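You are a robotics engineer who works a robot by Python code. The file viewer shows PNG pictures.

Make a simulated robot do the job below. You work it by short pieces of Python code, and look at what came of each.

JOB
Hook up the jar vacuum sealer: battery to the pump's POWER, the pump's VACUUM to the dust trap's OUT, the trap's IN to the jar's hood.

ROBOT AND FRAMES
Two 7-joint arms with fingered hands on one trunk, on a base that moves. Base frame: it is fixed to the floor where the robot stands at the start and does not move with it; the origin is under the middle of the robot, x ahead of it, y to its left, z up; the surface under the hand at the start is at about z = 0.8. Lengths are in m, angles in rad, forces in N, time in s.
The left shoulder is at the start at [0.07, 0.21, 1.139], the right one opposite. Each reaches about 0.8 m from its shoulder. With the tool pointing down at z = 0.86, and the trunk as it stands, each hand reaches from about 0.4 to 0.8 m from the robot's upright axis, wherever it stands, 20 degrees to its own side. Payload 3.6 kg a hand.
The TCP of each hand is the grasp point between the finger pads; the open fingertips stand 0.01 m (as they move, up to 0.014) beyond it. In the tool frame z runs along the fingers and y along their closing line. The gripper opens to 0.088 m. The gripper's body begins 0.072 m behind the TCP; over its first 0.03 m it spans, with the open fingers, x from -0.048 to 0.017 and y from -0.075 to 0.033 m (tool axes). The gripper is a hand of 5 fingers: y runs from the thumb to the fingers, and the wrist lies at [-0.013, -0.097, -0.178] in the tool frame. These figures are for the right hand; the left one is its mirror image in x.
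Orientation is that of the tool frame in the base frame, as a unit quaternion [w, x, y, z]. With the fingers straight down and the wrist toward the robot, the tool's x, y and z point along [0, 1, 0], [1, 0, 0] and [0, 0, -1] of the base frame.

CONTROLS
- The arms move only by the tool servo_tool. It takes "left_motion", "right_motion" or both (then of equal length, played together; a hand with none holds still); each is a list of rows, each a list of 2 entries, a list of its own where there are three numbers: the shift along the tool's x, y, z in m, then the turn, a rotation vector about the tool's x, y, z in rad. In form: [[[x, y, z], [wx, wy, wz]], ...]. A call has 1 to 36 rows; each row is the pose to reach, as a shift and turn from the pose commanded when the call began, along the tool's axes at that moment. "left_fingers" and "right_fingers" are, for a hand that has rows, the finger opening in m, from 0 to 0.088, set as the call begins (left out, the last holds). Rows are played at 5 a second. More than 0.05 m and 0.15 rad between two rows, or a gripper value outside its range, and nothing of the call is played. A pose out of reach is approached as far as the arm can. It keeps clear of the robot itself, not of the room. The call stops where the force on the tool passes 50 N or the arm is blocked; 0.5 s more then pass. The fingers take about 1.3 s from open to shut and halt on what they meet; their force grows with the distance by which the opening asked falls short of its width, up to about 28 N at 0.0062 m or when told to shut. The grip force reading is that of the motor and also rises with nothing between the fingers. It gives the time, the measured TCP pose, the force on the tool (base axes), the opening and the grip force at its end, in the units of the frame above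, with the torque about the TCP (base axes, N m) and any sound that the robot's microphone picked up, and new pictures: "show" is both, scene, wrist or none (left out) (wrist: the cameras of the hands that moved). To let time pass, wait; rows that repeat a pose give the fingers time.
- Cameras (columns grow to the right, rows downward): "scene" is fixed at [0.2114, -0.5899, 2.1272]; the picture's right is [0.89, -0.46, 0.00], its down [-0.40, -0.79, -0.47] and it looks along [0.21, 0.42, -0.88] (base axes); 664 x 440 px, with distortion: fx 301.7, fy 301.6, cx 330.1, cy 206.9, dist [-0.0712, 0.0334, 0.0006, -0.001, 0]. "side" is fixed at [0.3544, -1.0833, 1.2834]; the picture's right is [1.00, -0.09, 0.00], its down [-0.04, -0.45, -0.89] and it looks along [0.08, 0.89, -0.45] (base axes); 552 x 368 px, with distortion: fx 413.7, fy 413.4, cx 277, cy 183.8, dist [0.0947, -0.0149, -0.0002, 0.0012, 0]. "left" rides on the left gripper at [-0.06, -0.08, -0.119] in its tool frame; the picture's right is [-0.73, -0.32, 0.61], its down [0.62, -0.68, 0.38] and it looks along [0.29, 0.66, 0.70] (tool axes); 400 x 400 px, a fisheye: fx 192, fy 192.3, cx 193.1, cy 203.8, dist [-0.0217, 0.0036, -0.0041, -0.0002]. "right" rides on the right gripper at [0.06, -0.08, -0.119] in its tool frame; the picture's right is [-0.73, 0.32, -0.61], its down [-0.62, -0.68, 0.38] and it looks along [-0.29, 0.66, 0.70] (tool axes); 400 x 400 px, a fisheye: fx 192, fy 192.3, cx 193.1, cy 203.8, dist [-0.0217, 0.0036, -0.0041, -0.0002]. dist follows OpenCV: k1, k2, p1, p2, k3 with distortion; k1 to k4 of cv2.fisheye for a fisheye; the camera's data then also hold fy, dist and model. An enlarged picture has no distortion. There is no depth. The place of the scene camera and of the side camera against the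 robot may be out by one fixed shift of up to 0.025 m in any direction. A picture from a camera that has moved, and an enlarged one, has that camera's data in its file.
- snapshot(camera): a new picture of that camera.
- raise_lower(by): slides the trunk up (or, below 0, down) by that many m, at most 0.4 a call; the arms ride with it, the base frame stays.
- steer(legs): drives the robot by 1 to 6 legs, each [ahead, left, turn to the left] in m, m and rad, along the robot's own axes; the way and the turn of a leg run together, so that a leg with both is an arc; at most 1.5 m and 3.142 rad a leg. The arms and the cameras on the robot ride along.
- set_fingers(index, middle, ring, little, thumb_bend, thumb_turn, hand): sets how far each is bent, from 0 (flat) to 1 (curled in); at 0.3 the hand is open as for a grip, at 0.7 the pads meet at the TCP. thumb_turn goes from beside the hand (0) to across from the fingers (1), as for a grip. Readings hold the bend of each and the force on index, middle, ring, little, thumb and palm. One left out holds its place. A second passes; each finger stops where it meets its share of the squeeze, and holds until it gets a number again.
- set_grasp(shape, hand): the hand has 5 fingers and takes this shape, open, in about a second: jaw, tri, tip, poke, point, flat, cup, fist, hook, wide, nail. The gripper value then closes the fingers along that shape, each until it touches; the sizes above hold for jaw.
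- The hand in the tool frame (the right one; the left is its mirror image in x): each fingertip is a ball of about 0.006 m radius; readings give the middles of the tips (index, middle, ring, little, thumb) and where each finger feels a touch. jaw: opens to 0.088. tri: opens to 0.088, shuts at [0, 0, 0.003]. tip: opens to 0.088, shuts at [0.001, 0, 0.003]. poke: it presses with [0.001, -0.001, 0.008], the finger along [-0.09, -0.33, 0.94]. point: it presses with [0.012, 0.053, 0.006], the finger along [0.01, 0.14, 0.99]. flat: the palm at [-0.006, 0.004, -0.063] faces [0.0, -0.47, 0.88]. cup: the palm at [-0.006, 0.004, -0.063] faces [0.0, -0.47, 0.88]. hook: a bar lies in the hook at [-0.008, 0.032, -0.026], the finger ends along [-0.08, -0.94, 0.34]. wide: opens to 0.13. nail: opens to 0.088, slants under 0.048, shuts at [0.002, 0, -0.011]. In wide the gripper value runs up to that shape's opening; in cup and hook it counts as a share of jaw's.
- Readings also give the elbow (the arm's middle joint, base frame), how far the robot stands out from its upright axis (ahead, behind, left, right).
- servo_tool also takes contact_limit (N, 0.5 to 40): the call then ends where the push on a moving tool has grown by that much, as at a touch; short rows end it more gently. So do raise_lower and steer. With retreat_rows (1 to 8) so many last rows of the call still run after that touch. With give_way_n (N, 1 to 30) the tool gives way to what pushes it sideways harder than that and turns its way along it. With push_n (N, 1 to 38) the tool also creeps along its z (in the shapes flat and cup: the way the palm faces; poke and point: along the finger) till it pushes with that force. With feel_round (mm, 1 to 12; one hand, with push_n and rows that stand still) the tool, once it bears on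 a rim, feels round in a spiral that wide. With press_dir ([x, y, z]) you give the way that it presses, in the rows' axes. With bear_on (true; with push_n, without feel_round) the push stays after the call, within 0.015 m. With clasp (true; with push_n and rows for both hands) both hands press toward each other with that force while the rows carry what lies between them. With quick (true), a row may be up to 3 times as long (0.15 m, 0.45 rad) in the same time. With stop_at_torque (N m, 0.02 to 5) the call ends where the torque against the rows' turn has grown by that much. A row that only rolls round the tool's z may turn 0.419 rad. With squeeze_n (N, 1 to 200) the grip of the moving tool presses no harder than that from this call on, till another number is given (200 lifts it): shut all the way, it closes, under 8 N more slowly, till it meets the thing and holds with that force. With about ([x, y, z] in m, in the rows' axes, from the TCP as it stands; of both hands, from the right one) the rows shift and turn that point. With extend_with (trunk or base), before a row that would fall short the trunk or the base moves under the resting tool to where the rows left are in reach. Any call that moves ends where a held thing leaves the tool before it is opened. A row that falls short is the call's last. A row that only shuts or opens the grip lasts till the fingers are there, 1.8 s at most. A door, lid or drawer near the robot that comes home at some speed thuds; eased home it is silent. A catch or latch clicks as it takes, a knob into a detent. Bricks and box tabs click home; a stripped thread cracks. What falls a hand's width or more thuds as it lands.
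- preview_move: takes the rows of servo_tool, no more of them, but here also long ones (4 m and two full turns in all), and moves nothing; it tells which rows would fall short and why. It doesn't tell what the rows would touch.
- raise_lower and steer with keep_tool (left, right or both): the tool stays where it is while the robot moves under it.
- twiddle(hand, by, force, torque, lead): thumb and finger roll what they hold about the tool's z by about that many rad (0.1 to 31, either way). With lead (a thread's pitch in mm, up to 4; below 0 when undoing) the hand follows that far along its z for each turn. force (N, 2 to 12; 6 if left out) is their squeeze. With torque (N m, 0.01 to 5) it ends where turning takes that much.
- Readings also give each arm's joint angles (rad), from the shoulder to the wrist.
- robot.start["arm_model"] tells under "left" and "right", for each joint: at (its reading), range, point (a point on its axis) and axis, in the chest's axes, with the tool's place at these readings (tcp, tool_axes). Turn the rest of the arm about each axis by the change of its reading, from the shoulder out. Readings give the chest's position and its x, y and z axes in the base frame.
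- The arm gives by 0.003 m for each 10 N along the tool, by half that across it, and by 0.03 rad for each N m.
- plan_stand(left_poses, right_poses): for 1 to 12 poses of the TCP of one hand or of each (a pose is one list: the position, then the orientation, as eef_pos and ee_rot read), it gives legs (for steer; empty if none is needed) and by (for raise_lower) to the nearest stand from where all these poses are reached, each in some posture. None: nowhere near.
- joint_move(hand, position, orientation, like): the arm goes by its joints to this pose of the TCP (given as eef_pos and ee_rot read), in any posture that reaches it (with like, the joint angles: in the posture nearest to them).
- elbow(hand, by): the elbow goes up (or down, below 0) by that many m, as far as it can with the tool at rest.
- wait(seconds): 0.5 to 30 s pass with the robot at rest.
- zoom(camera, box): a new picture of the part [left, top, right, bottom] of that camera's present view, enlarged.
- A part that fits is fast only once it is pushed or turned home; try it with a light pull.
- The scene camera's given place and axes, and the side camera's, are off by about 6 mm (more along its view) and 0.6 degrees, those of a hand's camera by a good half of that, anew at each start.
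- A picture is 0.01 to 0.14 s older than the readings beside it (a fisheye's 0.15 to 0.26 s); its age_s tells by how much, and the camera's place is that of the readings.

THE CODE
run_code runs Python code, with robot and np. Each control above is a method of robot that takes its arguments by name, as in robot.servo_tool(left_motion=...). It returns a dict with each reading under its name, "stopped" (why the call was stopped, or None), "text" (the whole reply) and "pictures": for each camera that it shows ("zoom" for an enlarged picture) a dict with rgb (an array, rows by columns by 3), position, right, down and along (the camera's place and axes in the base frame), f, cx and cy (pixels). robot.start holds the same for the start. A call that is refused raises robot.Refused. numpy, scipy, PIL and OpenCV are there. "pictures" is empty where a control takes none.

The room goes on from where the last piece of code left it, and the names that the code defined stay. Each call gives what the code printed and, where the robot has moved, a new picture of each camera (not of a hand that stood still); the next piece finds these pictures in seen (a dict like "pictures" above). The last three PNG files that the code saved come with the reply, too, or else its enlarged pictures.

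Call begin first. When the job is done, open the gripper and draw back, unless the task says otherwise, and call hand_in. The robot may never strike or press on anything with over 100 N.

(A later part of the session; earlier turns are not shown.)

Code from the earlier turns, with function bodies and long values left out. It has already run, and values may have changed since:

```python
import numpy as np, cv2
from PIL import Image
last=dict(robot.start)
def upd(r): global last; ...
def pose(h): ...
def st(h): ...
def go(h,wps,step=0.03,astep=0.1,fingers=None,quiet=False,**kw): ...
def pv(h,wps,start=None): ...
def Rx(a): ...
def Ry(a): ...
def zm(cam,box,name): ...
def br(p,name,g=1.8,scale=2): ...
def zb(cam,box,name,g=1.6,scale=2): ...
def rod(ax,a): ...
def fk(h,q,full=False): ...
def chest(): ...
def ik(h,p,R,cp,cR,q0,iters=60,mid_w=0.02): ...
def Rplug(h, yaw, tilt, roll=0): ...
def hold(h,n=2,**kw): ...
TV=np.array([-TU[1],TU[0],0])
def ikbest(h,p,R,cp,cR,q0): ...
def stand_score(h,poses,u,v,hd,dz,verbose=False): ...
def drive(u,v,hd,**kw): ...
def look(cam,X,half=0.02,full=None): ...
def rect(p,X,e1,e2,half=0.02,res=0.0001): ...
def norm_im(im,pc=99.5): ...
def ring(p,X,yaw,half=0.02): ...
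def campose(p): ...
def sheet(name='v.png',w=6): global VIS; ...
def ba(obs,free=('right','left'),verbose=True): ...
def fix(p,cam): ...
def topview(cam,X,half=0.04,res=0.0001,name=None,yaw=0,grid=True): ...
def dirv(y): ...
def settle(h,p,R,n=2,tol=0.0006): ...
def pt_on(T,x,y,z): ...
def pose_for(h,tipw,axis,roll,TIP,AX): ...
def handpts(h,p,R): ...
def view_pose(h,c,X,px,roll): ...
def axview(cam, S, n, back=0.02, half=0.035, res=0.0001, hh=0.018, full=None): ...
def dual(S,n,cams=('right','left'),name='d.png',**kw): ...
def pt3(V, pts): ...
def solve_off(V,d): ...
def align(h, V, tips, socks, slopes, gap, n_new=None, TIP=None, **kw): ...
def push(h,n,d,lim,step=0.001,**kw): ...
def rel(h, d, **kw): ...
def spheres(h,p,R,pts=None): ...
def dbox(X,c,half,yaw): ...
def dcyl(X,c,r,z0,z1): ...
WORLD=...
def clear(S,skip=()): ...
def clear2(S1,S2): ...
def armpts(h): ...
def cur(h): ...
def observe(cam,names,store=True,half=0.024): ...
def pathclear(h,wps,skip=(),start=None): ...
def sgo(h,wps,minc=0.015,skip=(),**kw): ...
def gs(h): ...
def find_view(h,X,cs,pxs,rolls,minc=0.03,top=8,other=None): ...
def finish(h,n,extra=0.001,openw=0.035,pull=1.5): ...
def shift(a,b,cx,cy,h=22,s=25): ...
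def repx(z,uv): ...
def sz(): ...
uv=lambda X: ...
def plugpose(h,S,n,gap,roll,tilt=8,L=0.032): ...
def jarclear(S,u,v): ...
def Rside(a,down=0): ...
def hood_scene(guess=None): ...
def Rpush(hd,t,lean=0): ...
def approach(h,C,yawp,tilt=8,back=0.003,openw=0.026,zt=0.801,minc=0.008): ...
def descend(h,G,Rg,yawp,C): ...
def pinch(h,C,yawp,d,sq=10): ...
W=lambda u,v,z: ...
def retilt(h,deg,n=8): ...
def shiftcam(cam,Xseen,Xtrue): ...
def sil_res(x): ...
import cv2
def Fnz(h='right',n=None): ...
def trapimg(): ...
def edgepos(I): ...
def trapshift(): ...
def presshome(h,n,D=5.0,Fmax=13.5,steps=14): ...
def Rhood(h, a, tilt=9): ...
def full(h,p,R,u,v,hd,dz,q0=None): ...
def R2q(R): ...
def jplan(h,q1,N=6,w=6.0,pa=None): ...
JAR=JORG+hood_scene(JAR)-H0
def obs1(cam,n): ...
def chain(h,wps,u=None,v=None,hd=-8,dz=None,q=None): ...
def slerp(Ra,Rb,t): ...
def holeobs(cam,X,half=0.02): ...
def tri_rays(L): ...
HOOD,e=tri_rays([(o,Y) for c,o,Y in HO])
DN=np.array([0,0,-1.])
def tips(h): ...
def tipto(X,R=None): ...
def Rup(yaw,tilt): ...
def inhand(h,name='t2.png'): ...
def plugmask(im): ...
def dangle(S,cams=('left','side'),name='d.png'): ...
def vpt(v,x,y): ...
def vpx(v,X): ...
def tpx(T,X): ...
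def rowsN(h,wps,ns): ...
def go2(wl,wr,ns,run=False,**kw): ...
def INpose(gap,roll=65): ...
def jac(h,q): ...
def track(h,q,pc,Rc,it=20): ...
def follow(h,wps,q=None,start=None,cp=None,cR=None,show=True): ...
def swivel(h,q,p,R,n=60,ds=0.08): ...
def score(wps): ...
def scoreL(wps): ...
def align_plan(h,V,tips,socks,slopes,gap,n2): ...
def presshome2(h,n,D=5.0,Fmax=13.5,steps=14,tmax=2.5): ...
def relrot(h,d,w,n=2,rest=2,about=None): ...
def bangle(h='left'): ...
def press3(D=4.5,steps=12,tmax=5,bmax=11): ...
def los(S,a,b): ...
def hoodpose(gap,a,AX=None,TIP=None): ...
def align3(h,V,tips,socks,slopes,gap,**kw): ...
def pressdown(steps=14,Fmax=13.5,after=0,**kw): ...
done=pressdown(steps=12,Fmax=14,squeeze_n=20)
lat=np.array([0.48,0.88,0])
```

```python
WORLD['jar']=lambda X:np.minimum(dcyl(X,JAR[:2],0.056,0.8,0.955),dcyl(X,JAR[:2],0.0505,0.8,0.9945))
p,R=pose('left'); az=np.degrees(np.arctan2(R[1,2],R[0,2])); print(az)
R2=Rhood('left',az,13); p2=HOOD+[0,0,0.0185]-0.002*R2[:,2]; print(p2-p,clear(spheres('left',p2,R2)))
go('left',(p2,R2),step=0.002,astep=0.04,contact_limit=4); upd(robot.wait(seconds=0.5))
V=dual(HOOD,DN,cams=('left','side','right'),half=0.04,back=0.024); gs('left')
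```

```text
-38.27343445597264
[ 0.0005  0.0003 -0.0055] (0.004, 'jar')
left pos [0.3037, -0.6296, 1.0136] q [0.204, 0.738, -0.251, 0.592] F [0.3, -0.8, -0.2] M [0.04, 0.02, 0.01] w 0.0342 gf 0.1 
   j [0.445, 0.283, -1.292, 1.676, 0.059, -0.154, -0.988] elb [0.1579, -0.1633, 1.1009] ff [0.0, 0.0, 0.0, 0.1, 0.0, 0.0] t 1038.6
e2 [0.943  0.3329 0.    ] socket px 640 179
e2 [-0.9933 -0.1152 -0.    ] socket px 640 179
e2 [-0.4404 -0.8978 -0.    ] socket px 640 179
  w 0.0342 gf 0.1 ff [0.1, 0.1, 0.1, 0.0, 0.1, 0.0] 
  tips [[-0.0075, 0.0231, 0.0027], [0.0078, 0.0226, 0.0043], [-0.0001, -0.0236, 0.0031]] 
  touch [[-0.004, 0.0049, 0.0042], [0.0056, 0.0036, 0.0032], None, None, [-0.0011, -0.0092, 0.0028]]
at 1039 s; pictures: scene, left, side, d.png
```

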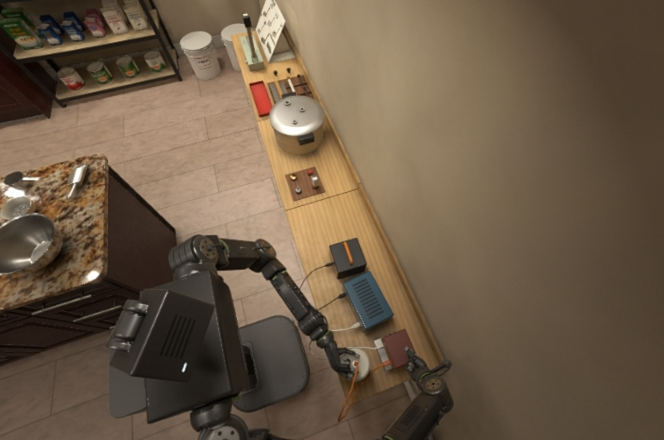

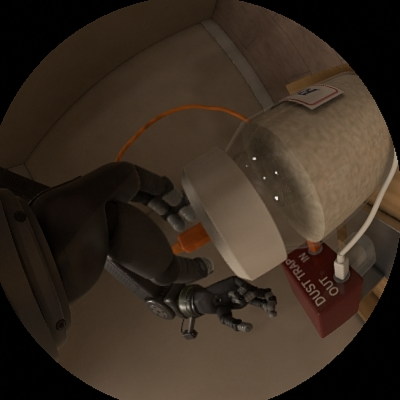

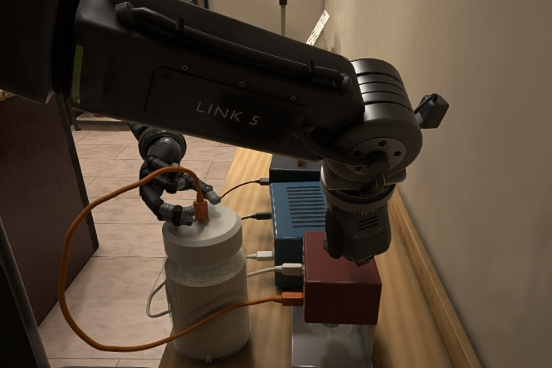

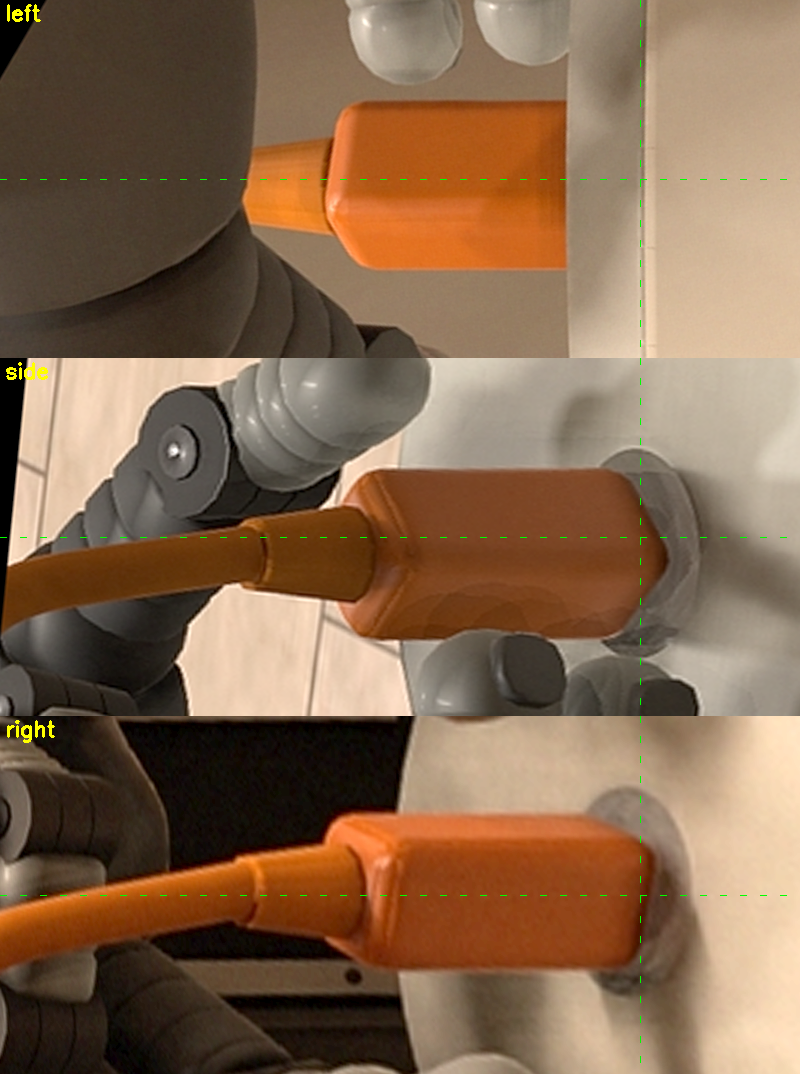

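```python
hold('left',8,fingers=0.0,squeeze_n=16); gs('left'); print(last['left_force'])
pressdown(steps=10,Fmax=10.5); upd(robot.wait(seconds=1))
V=dual(HOOD,DN,cams=('side',),half=0.04,back=0.024,name='a.png')
for i in range(10):
    F=np.array(last['left_force'])
    if F[2]<3.5: break
    rel('left',np.r_[0,0,0.001],rest=2,step=0.002)
hold('left',5,fingers=0.034)
V=dual(HOOD,DN,cams=('side','right'),half=0.04,back=0.024); gs('left'); st('left')
```

```text
w 0.0097 gf 16.0 ff [6.6, 8.3, 0.0, 0.0, 14.9, 0.1] 
  tips [[-0.006, 0.0104, 0.0024], [0.0073, 0.0113, 0.003], [0.0008, -0.01, 0.0017]] 
  touch [[-0.0059, 0.0067, 0.0028], [0.007, 0.0071, 0.0024], None, None, [-0.0001, -0.0067, 0.0012]]
[0.8, 0.4, 0.1]
rel moved [-0.0004 -0.0002 -0.0003] F [1.3, 0.0, 1.5] None []
     gf 16.4 [6.1, 8.2, 0.0, 0.0, 15.4, 0.0]
rel moved [ 0.0012  0.0003 -0.001 ] F [0.4, -0.9, 2.9] None []
     gf 16.3 [6.5, 8.7, 0.1, 0.0, 15.2, 0.0]
rel moved [-0.0005 -0.0001  0.0003] F [0.1, -0.8, 6.6] None []
     gf 16.2 [6.3, 9.1, 0.0, 0.1, 15.6, 0.1]
rel moved [-0.0001 -0.0001 -0.0003] F [1.9, -0.4, 9.2] None []
     gf 16.3 [6.0, 8.5, 0.0, 0.1, 15.4, 0.1]
rel moved [ 0.0002 -0.0002 -0.0002] F [1.5, -0.4, 9.4] None []
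     gf 16.5 [6.1, 8.5, 0.0, 0.0, 15.5, 0.0]
rel moved [ 0.0001  0.0001 -0.0008] F [-0.1, -0.8, 11.7] None []
     gf 16.1 [6.6, 8.5, 0.0, 0.1, 15.1, 0.0]
e2 [-0.9933 -0.1152 -0.    ] socket px 640 179
rel moved [ 0.     -0.0001  0.0005] F [0.1, 0.2, 8.1] None []
rel moved [ 0.     -0.0004  0.0008] F [1.0, -0.2, 7.2] None []
rel moved [0.0001 0.     0.0004] F [0.5, -1.2, 4.9] None []
rel moved [0. 0. 0.] F [0.8, -0.5, 5.2] None []
rel moved [-0.0005  0.0004 -0.0005] F [0.2, -0.5, 2.9] None []
e2 [-0.9933 -0.1152 -0.    ] socket px 640 179
e2 [-0.4404 -0.8978 -0.    ] socket px 640 179
  w 0.0342 gf 0.0 ff [0.1, 0.0, 0.0, 0.0, 0.0, 0.1] 
  tips [[-0.007, 0.0217, 0.0027], [0.0068, 0.023, 0.0031], [-0.0001, -0.0242, 0.0018]] 
  touch [[-0.0068, 0.0066, 0.0026], [0.0062, 0.0068, 0.0035], None, None, [-0.0006, -0.0068, 0.0014]]
left pos [0.3055, -0.6289, 1.0121] q [0.204, 0.739, -0.252, 0.591] F [-0.2, 0.1, 0.6] M [-0.01, 0.0, -0.04] w 0.0342 gf 0.0 
   j [0.452, 0.283, -1.299, 1.667, 0.065, -0.147, -0.983] elb [0.1613, -0.1648, 1.1015] ff [0.1, 0.0, 0.0, 0.0, 0.0, 0.1] t 1053.4
at 1053 s; pictures: scene, side, a.png, d.png
```

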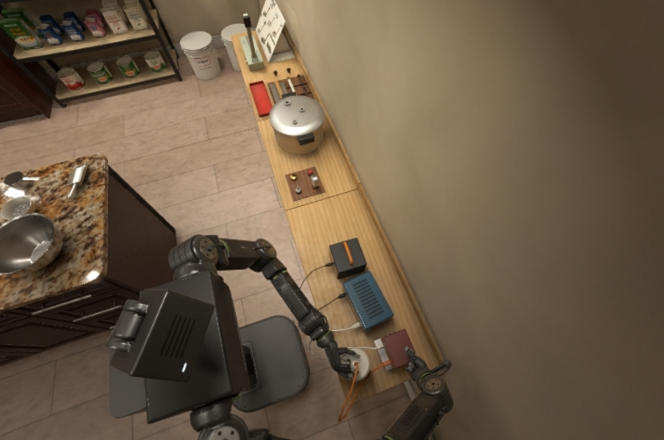

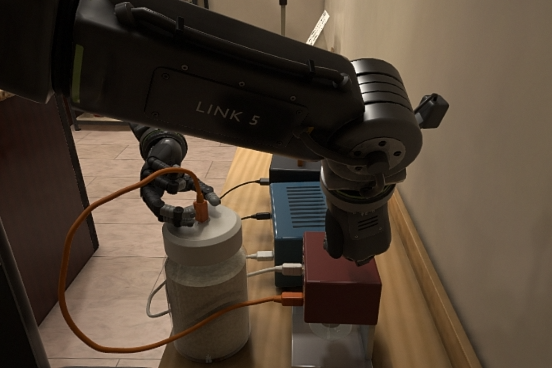

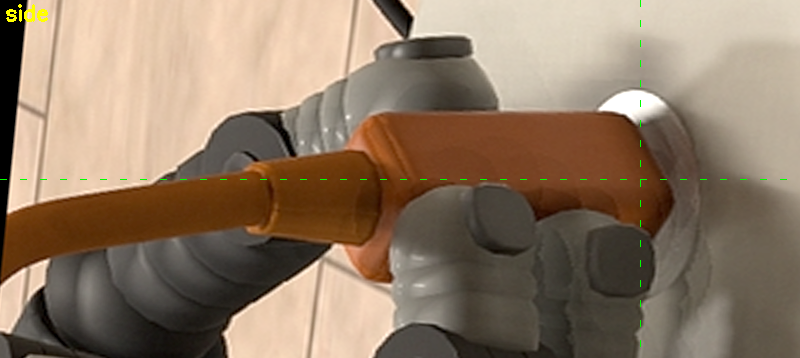

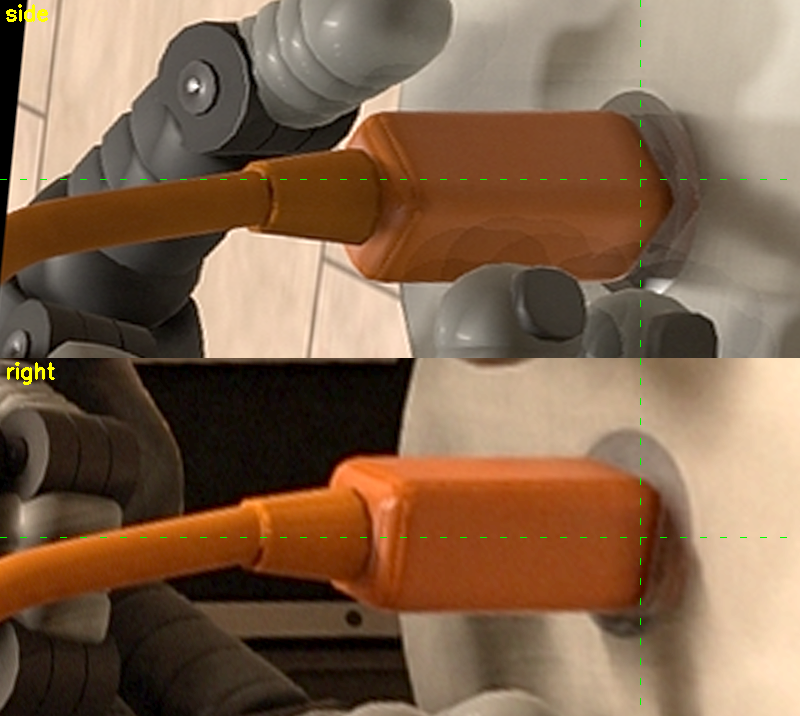

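```python
p,R=pose('left'); d=-R[:,2]
go('left',[(p+0.03*d,R),(p+0.07*d-0.005*R[:,1],R)],step=0.008,contact_limit=3)
p,R=pose('left'); sgo('left',[(p+0.03*d+0.05*TV+[0,0,0.05],R),(W(0.38,-0.36,1.18),Rhood('left',-50,35))],step=0.02,minc=0.01)
p,R=pose('right'); wps=[(p+[0,-0.04,0.06],R),(W(0.56,-0.80,1.16),slerp(R,Rside(60,30),0.5)),(W(0.52,-0.88,1.16),Rside(50,30))]
follow('right',wps); pv('right',wps); print(pathclear('right',wps))
```

```text
left pos [0.2543, -0.5831, 1.0278] q [0.204, 0.739, -0.252, 0.591] F [0.2, -0.7, -0.2] M [-0.03, 0.01, -0.01] w 0.0342 gf 0.0 
   j [0.298, 0.435, -1.262, 1.939, -0.01, -0.232, -1.002] elb [0.1215, -0.1111, 1.0992] ff [0.1, 0.1, 0.0, 0.1, 0.0, 0.0] t 1056.7
left pos [0.3277, -0.4095, 1.1789] q [0.197, 0.804, -0.375, 0.419] F [0.7, 0.6, 0.1] M [-0.05, 0.02, 0.02] w 0.0342 gf 0.1 
   j [2.154, 0.826, -2.564, 2.264, 0.654, 0.265, -0.403] elb [0.2381, -0.0151, 1.469] ff [0.0, 0.0, 0.0, 0.1, 0.1, 0.0] t 1060.3
  clr (0.034, 'jar') 0.221 now (0.233, 'jar') []
    [ 0.58 -0.64] 1.07 [ 1.29  0.74 -1.51  0.98  1.97 -1.21  1.31] mg 0.21 elb z 1.30
    [ 0.56 -0.8 ] 1.16 [ 1.26  1.21 -1.35  1.25  2.02 -0.93  0.84] mg 0.48 elb z 1.33
    [ 0.52 -0.88] 1.16 [ 0.79  1.52 -1.17  1.48  2.99 -0.32 -0.32] mg -0.13 elb z 1.35
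every row is in reach
right fingertips at the last pose, as now bent (base frame): [[0.413, -0.953, 1.164], [0.408, -0.959, 1.153], [0.356, -0.981, 1.165], [0.349, -0.986, 1.16], [0.377, -0.929, 1.159]]
((0.038, 'trap'), 0.314)
at 1060 s; pictures: scene, left, side
```

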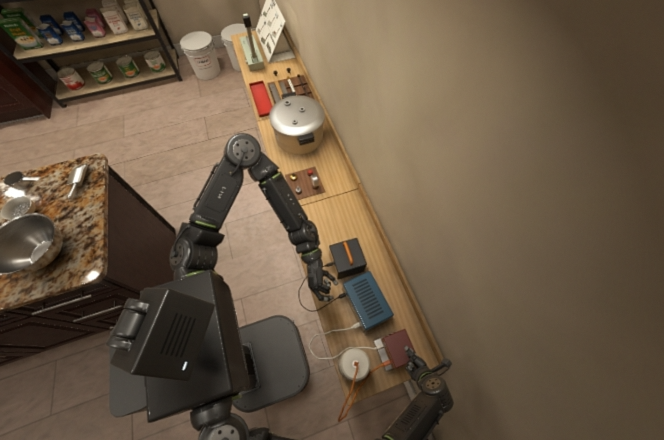

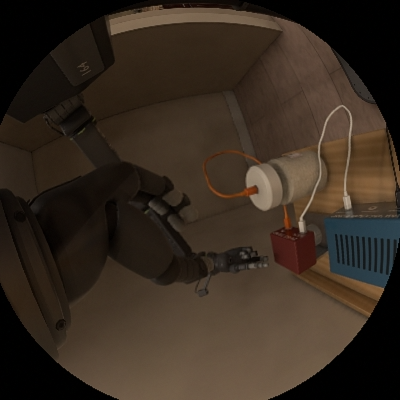

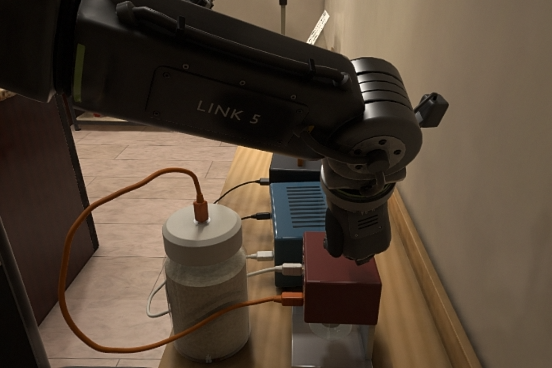

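```python
wps=[(p+[0,-0.04,0.06],R),(W(0.56,-0.80,1.22),slerp(R,Rside(60,30),0.5)),(W(0.54,-0.82,1.36),slerp(R,Rside(60,20),0.75))]
follow('right',wps); sgo('right',wps,step=0.02)
S0s=robot.start['pictures']['scene']; S1s=robot.snapshot(camera='scene')['pictures']['scene']
def crop(p,b,k): return cv2.resize(p['rgb'][b[1]:b[3],b[0]:b[2]],None,fx=k,fy=k,interpolation=cv2.INTER_CUBIC)
b=(300,225,440,420); Image.fromarray(np.hstack([crop(S0s,b,5),crop(S1s,b,5)])).save('a.png')
S0d=robot.start['pictures']['side']; S1d=robot.snapshot(camera='side')['pictures']['side']
b=(130,130,410,368); Image.fromarray(np.hstack([norm_im(crop(S0d,b,3)),norm_im(crop(S1d,b,3))])).save('b.png')
```

```text
[ 0.58 -0.64] 1.07 [ 1.29  0.74 -1.51  0.98  1.97 -1.21  1.31] mg 0.21 elb z 1.30
    [ 0.56 -0.8 ] 1.22 [ 1.39  1.23 -1.35  1.28  1.98 -1.05  0.93] mg 0.36 elb z 1.35
    [ 0.54 -0.82] 1.36 [ 1.49  1.4  -1.2   1.42  2.1  -0.98  0.86] mg 0.43 elb z 1.37
right pos [0.4189, -0.8876, 1.3609] q [-0.36, 0.768, 0.351, 0.396] F [-0.3, 0.3, 0.2] M [-0.01, -0.01, -0.01] w 0.031 gf 0.0 
   j [1.422, 1.403, -1.134, 1.435, 2.091, -0.974, 0.86] elb [-0.0033, -0.9281, 1.3766] ff [0.0, 0.0, 0.0, 0.1, 0.0, 0.0] t 1065.4
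  clr (0.038, 'trap') 0.314 now (0.162, 'wall') []
at 1065 s; pictures: scene, right, side, a.png, b.png
```

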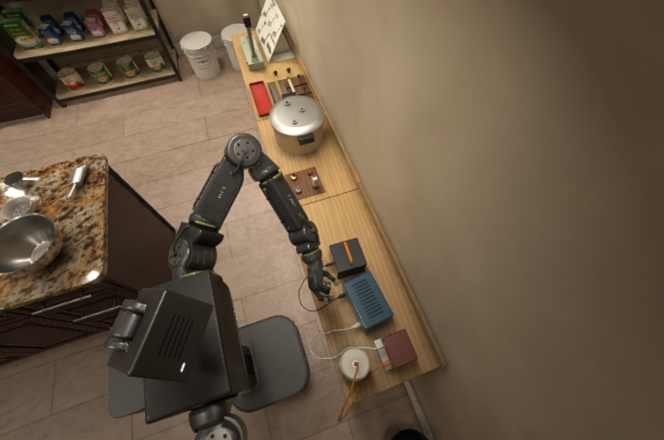

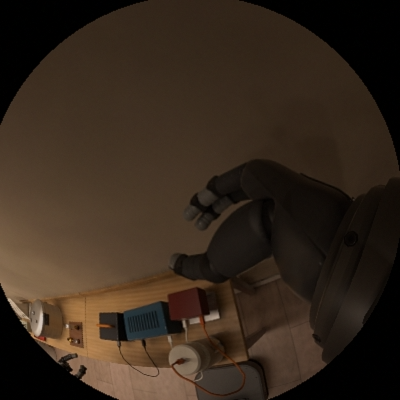

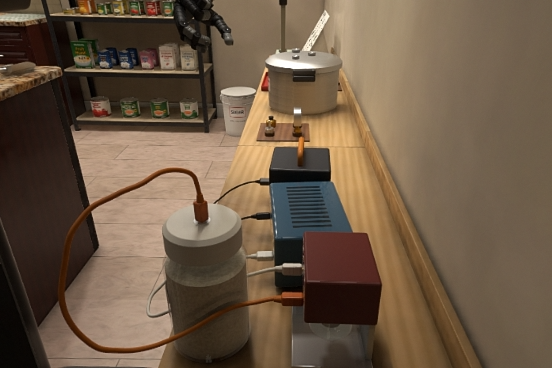

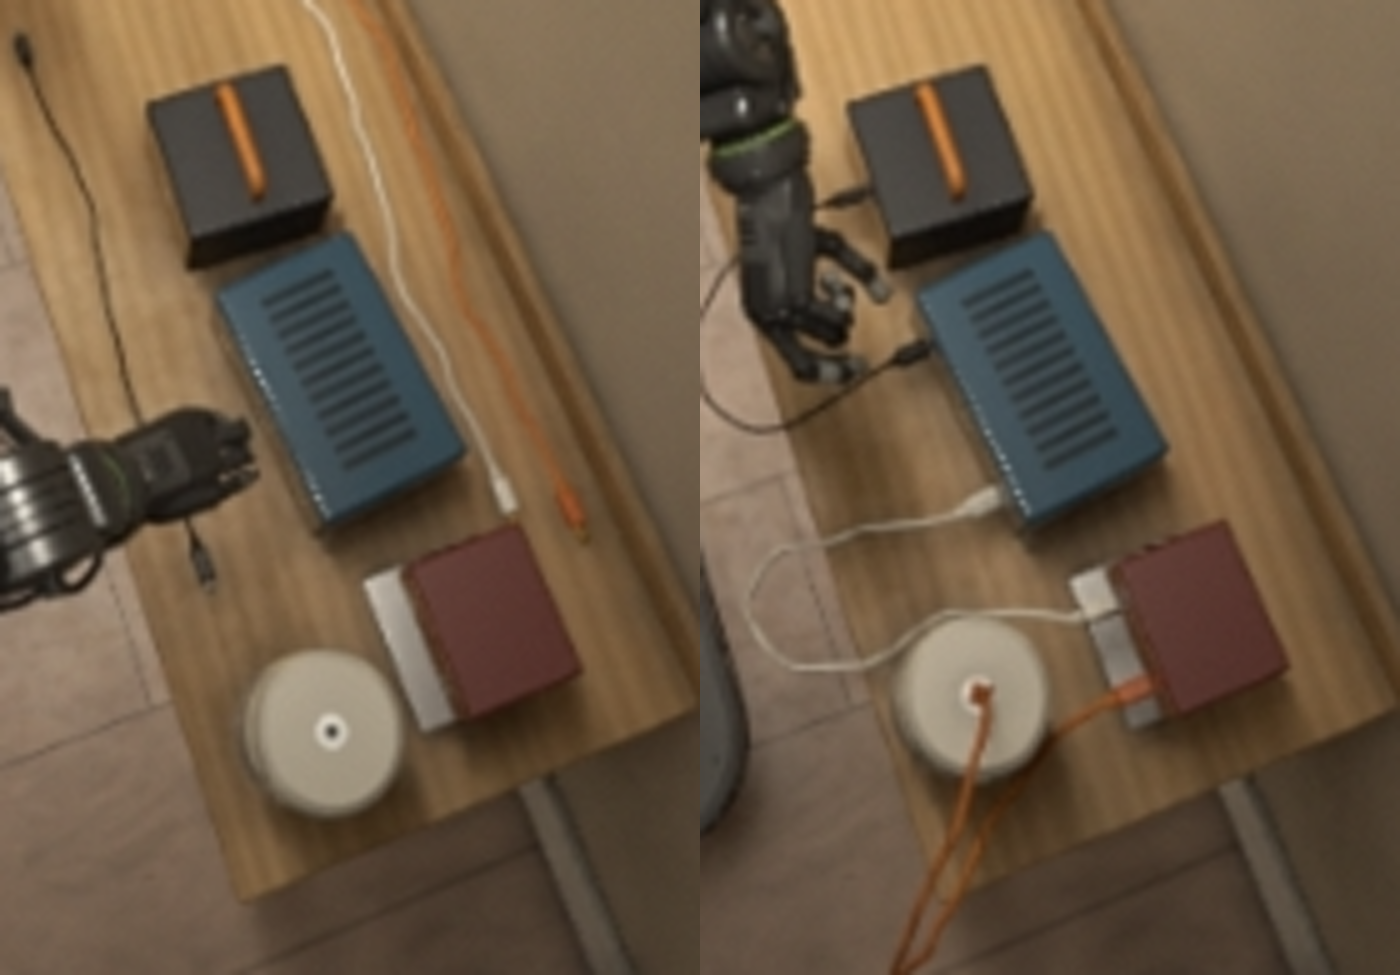

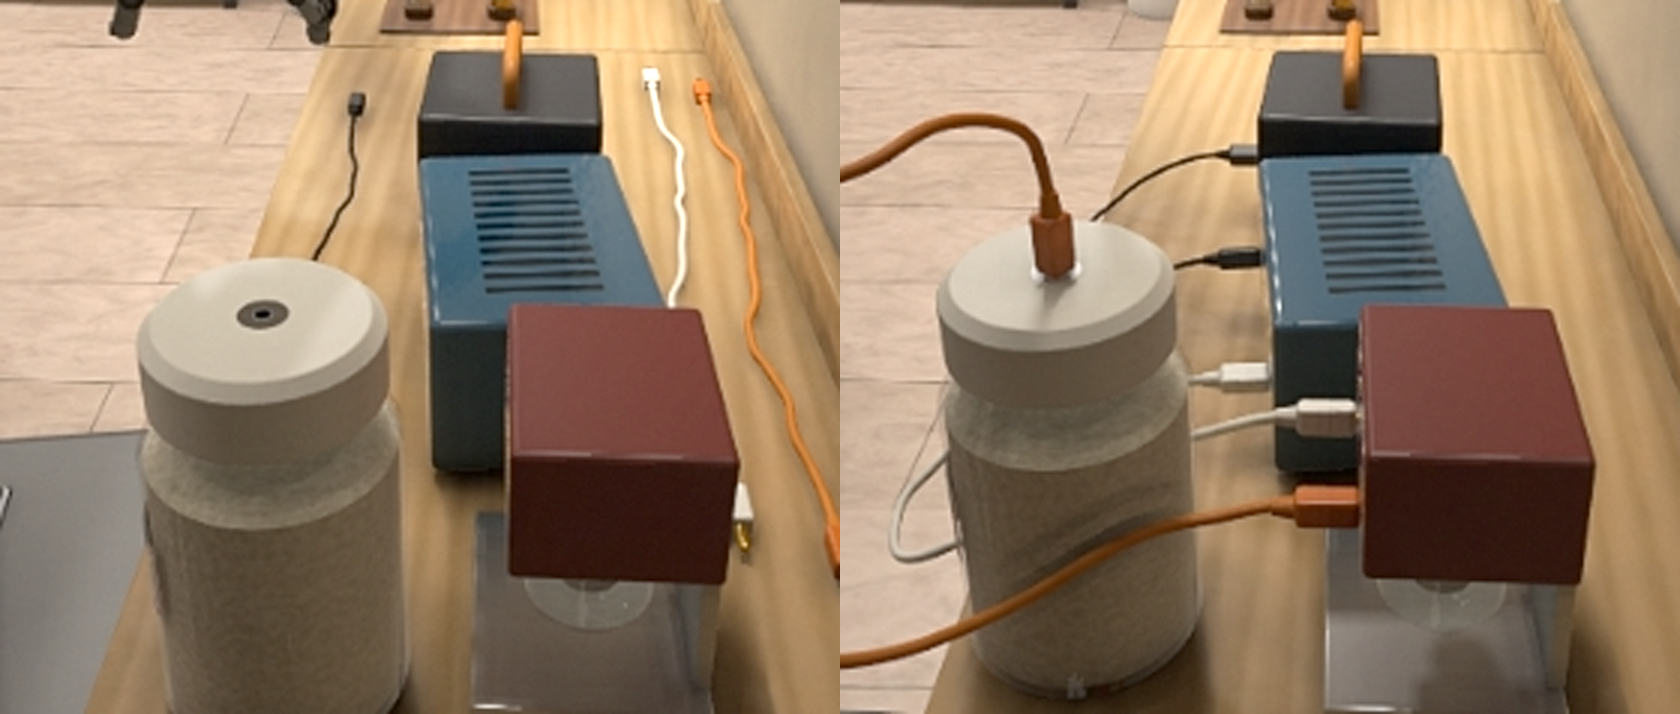

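```python
r1 = robot.snapshot(camera="scene")
r2 = robot.snapshot(camera="side")
from PIL import Image
Image.fromarray(r1["pictures"]["scene"]["rgb"]).resize((1328,880), Image.LANCZOS).save("final_scene.png")
Image.fromarray(r2["pictures"]["side"]["rgb"]).resize((1104,736), Image.LANCZOS).save("final_side.png")
print(r1["text"][:1500])
try:
    print(robot.start["pictures"].keys())
    Image.fromarray(robot.start["pictures"]["side"]["rgb"]).resize((1104,736), Image.LANCZOS).save("start_side.png")
except Exception as e:
    print(e)
```

```text
taken
dict_keys(['scene', 'right', 'left', 'side'])
at 1065 s; pictures: final_scene.png, final_side.png, start_side.png
```

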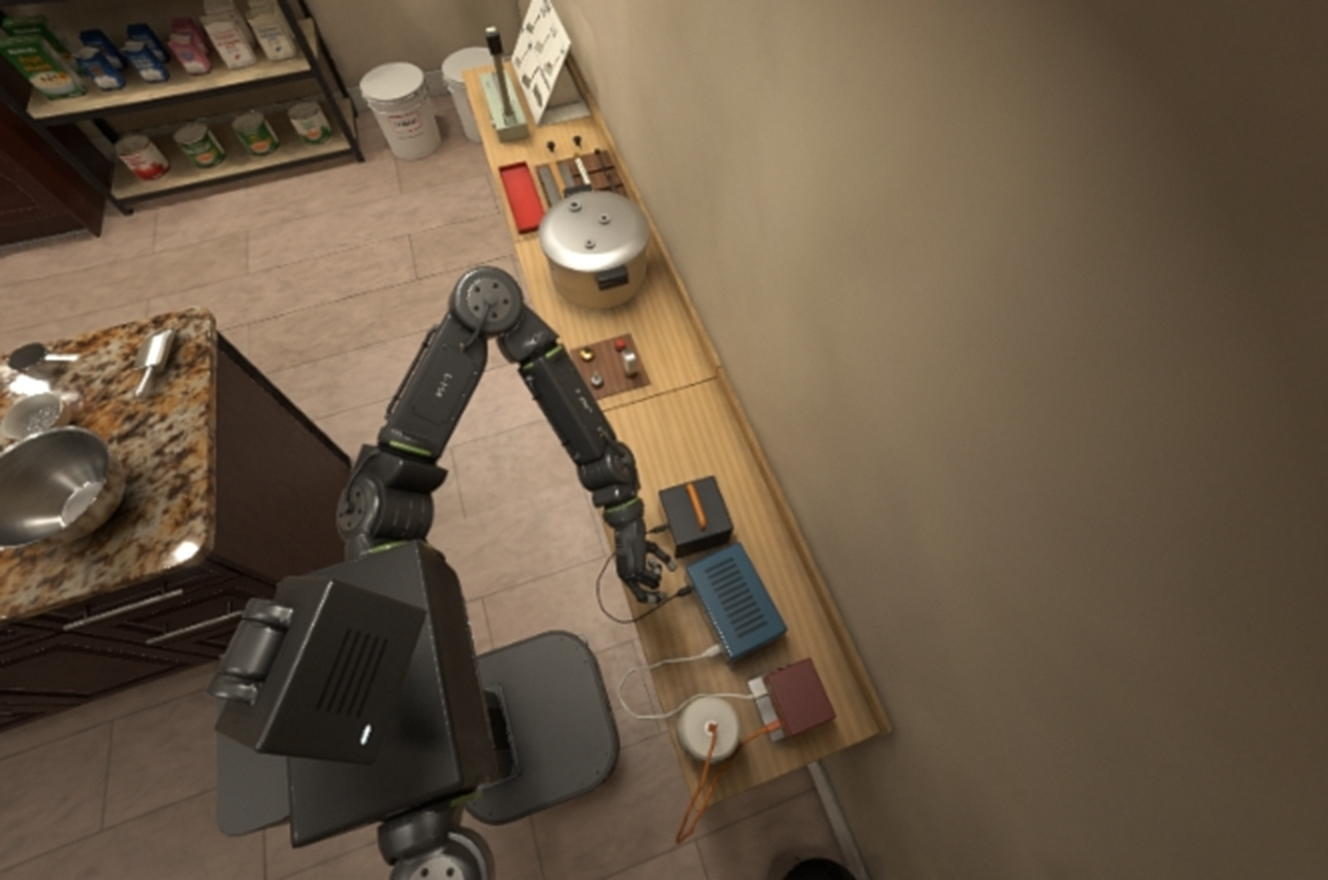

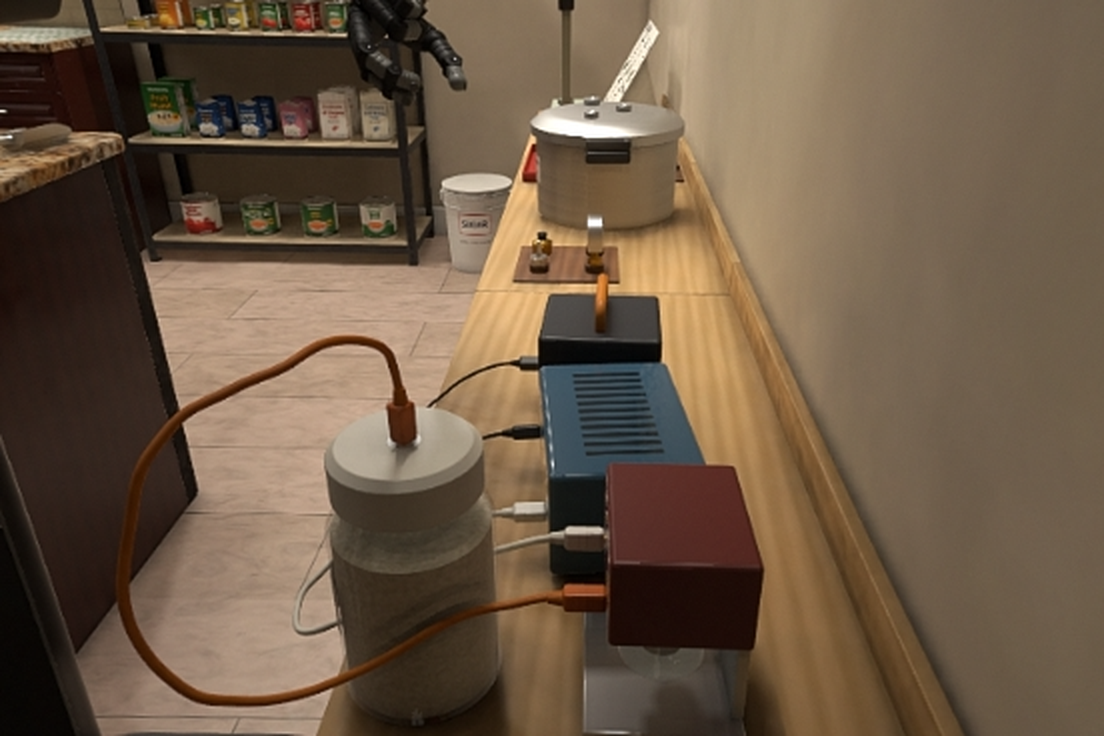

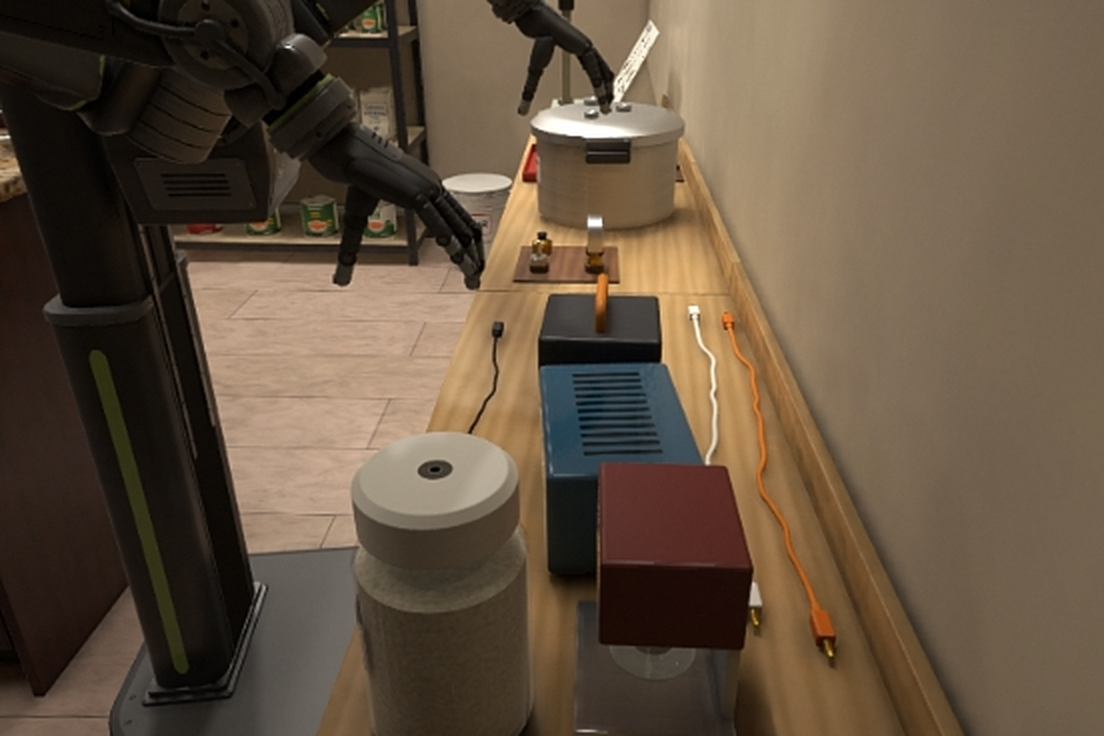

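```python
import cv2, inspect
print(JAR, HOOD)
def ray(cam, px):
    if cam=="side":
        K=np.array([[413.7,0,277],[0,413.4,183.8],[0,0,1]]); D=np.array([0.0947,-0.0149,-0.0002,0.0012,0])
    else:
        K=np.array([[301.7,0,330.1],[0,301.6,206.9],[0,0,1]]); D=np.array([-0.0712,0.0334,0.0006,-0.001,0])
    p=robot.start["pictures"][cam]
    n=cv2.undistortPoints(np.array([[px]],float),K,D)[0,0]
    d=n[0]*np.array(p["right"])+n[1]*np.array(p["down"])+np.array(p["along"])
    return np.array(p["position"]), d/np.linalg.norm(d)
def onz(cam,px,z):
    o,d=ray(cam,px); return o+d*(z-o[2])/d[2]
a=robot.start["pictures"]["side"]["rgb"]; b=r2["pictures"]["side"]["rgb"]
crop=lambda im,bx,s: np.array(Image.fromarray(im).crop(bx).resize(((bx[2]-bx[0])*s,(bx[3]-bx[1])*s),Image.LANCZOS))
bx=(150,190,280,368)
Image.fromarray(np.hstack([crop(a,bx,5),crop(b,bx,5)])).save("cmp_side.png")
a2=robot.start["pictures"]["scene"]["rgb"]; b2=r1["pictures"]["scene"]["rgb"]
bx2=(320,330,400,410)
Image.fromarray(np.hstack([crop(a2,bx2,8),crop(b2,bx2,8)])).save("cmp_scene.png")
z=robot.zoom(camera="side", box=[180,160,340,320])
Image.fromarray(z["pictures"]["zoom"]["rgb"]).save("zoom_plugs.png")
```

```text
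[ 0.3048 -0.6309  0.    ] [ 0.3048 -0.6309  0.9938]
at 1065 s; pictures: cmp_side.png, cmp_scene.png, zoom_plugs.png
```

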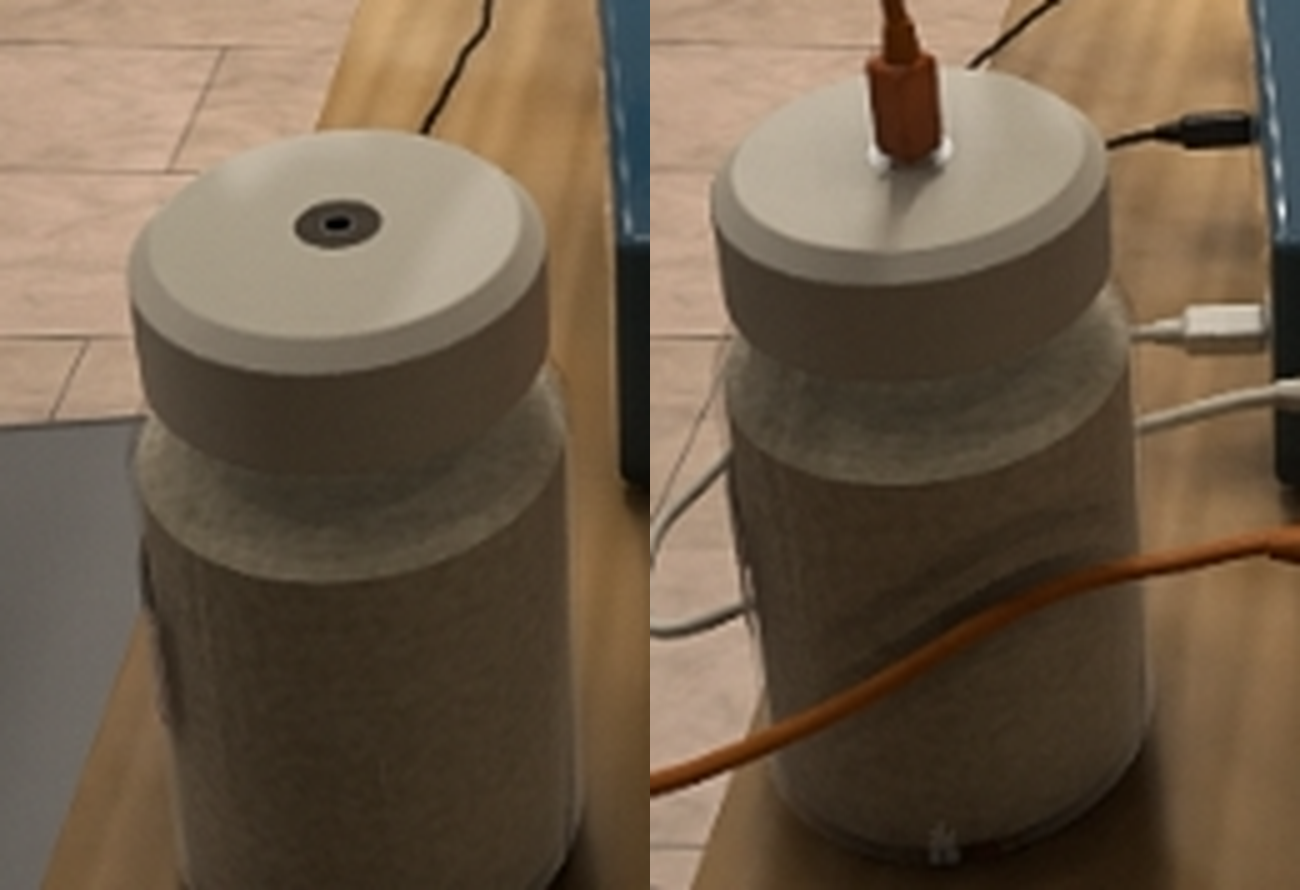

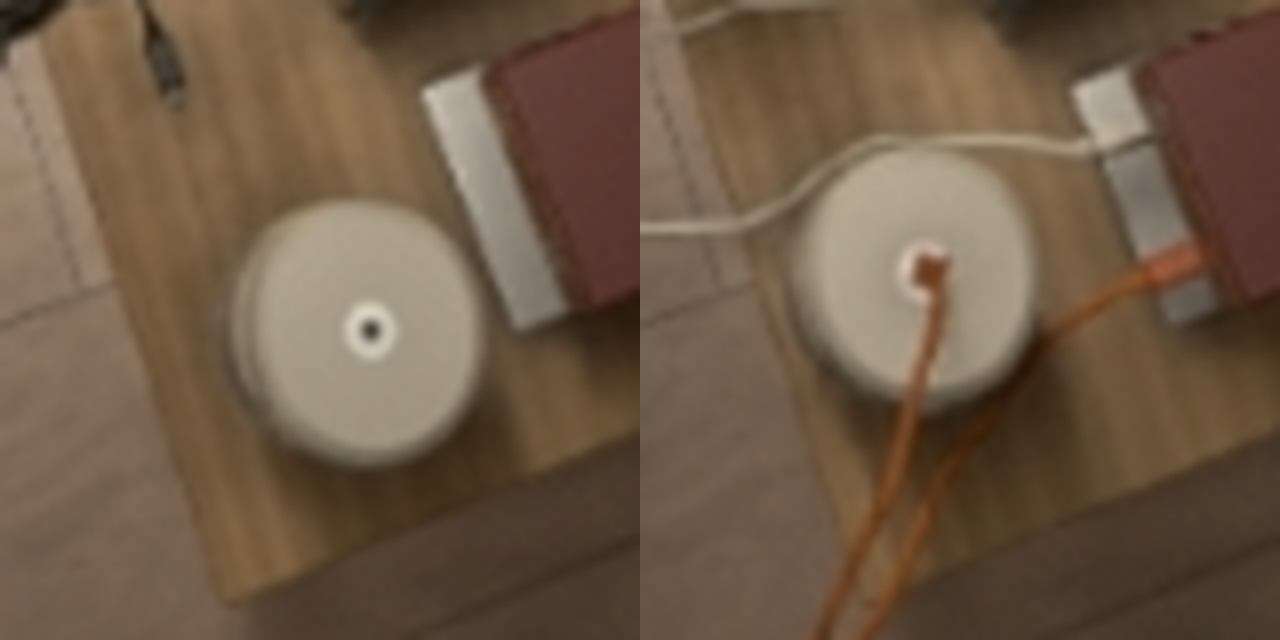

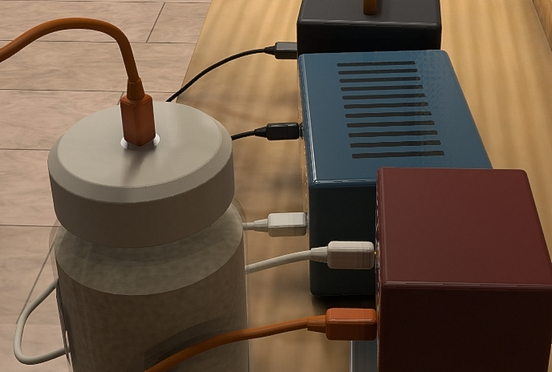

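```python
for cam,p0,p1 in (("side",(217.1,234.3),(201.3,219.9)),("scene",(365.9,370.75),(355.0,363.4))):
    A=onz(cam,p0,0.9938); B=onz(cam,p1,0.9938)
    print(cam, A.round(4), B.round(4), "shift", round(float(np.linalg.norm(A-B)),4))
z0=[[[0,0,0],[0,0,0]]]*6
r=robot.servo_tool(left_motion=z0,right_motion=z0,left_fingers=0.088,right_fingers=0.088)
print(r["text"][:1800])
w=robot.wait(seconds=3)
print(w["text"][:600])
```

```text
side [ 0.319  -0.6447  0.9938] [ 0.2969 -0.6085  0.9938] shift 0.0424
scene [ 0.3107 -0.6597  0.9938] [ 0.2892 -0.6232  0.9938] shift 0.0424
time_s: 1071.5
left_eef_pos: [0.3276, -0.4099, 1.179]
left_ee_rot: [0.196, 0.803, -0.376, 0.419]
left_force: [0.8, 0.6, 0.1]
left_mean force: [0.09, 0.01, 0.0]
left_moment: [-0.04, -0.01, -0.01]
left_width: 0.0833
left_gripper_force: 0.0
left_shape: tri
left_bend: [0.3, 0.3, 0.95, 0.96, 0.34, 0.97]
left_finger forces: [0.1, 0.0, 0.0, 0.0, 0.0, 0.0]
left_fingertips: [[-0.0085, 0.0491, 0.0013], [0.0069, 0.0496, 0.0038], [0.0207, -0.0058, -0.0466], [0.0298, -0.0079, -0.0516], [0.0003, -0.0505, 0.0014]]
left_joint angles: [2.136, 0.822, -2.56, 2.255, 0.649, 0.265, -0.412]
left_elbow: [0.2401, -0.0195, 1.4718]
right_eef_pos: [0.4189, -0.8878, 1.3607]
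right_ee_rot: [-0.36, 0.768, 0.351, 0.396]
right_force: [0.9, -0.3, 0.3]
right_mean force: [0.03, -0.05, -0.05]
right_moment: [-0.02, -0.01, -0.04]
right_width: 0.0804
right_gripper_force: 0.1
right_shape: tri
right_bend: [0.31, 0.3, 0.95, 0.97, 0.34, 0.97]
right_finger forces: [0.1, 0.1, 0.0, 0.0, 0.0, 0.0]
right_fingertips: [[0.0082, 0.0491, 0.0019], [-0.0076, 0.0504, 0.0049], [-0.0214, -0.004, -0.0468], [-0.0303, -0.0073, -0.0519], [-0.0007, -0.0499, 0.001]]
right_joint angles: [1.421, 1.403, -1.134, 1.433, 2.091, -0.974, 0.86]
right_elbow: [-0.007, -0.9269, 1.375]
left joints allow a turn about the tool's z of: [2.618, -0.698]
right joints allow a turn about the tool's z of: [0.698, -1.396]
trunk travel left (down, up): [-0.905, 0.035]
robot x, y, heading: [-0.0896, -0.402, -0.138]
stands out: [0.622, 0.267, 0.498, 0.592]
chest position: [-0.0814, -0.4018, 1.3743]
chest axes: [[0.9906, -0.1368, -0.0023], [0.1368, 0.9906, 0.0009], [0.0022, -0.0012, 1.0]]
time_s: 1074.7
left_eef_pos: [0.3276, -0.4099, 1.179]
left_ee_rot: [0.196, 0.803, -0.376, 0.419]
left_force: [0.6, -0.1, 0.3]
left_mean force: [0.1, 0.04, -0.01]
left_moment: [-0.01, 0.03, 0.01]
left_width: 0.0833
left_gripper_force: 0.0
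left_shape: tri
left_bend: [0.3, 0.3, 0.95, 0.96, 0.34, 0.97]
left_finger forces: [0.0, 0.1, 0.0, 0.1, 0.0, 0.0]
left_fingertips: [[-0.0085, 0.0491, 0.0013], [0.0069, 0.0496, 0.0038], [0.0207, -0.0058, -0.0466], [0.0298, -0.0079, -0.0516], [0.0003, -0.0505, 0.0014]]
left_joint angles: [2.136, 0.822, -2.56, 2.255, 0.649, 0.265, -0.412]
left_elbow: [0.2401, -0.0
at 1075 s; pictures: scene, right, left, side
```

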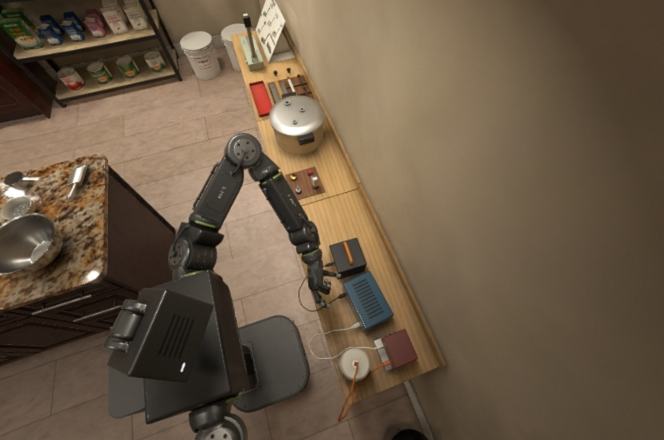

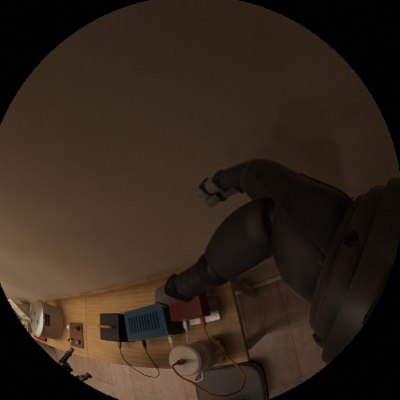

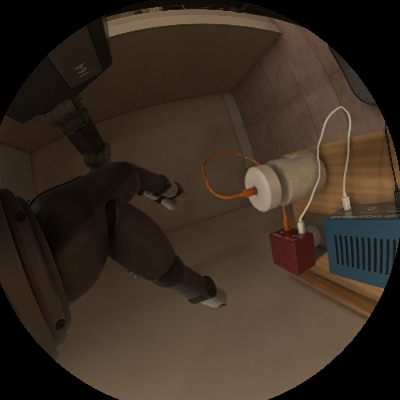

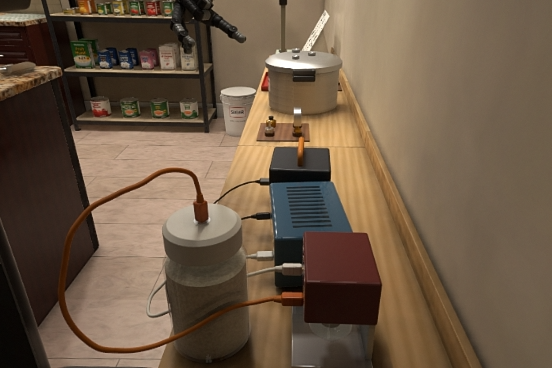

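Request:
hand_in()

```text
Handed in.
```

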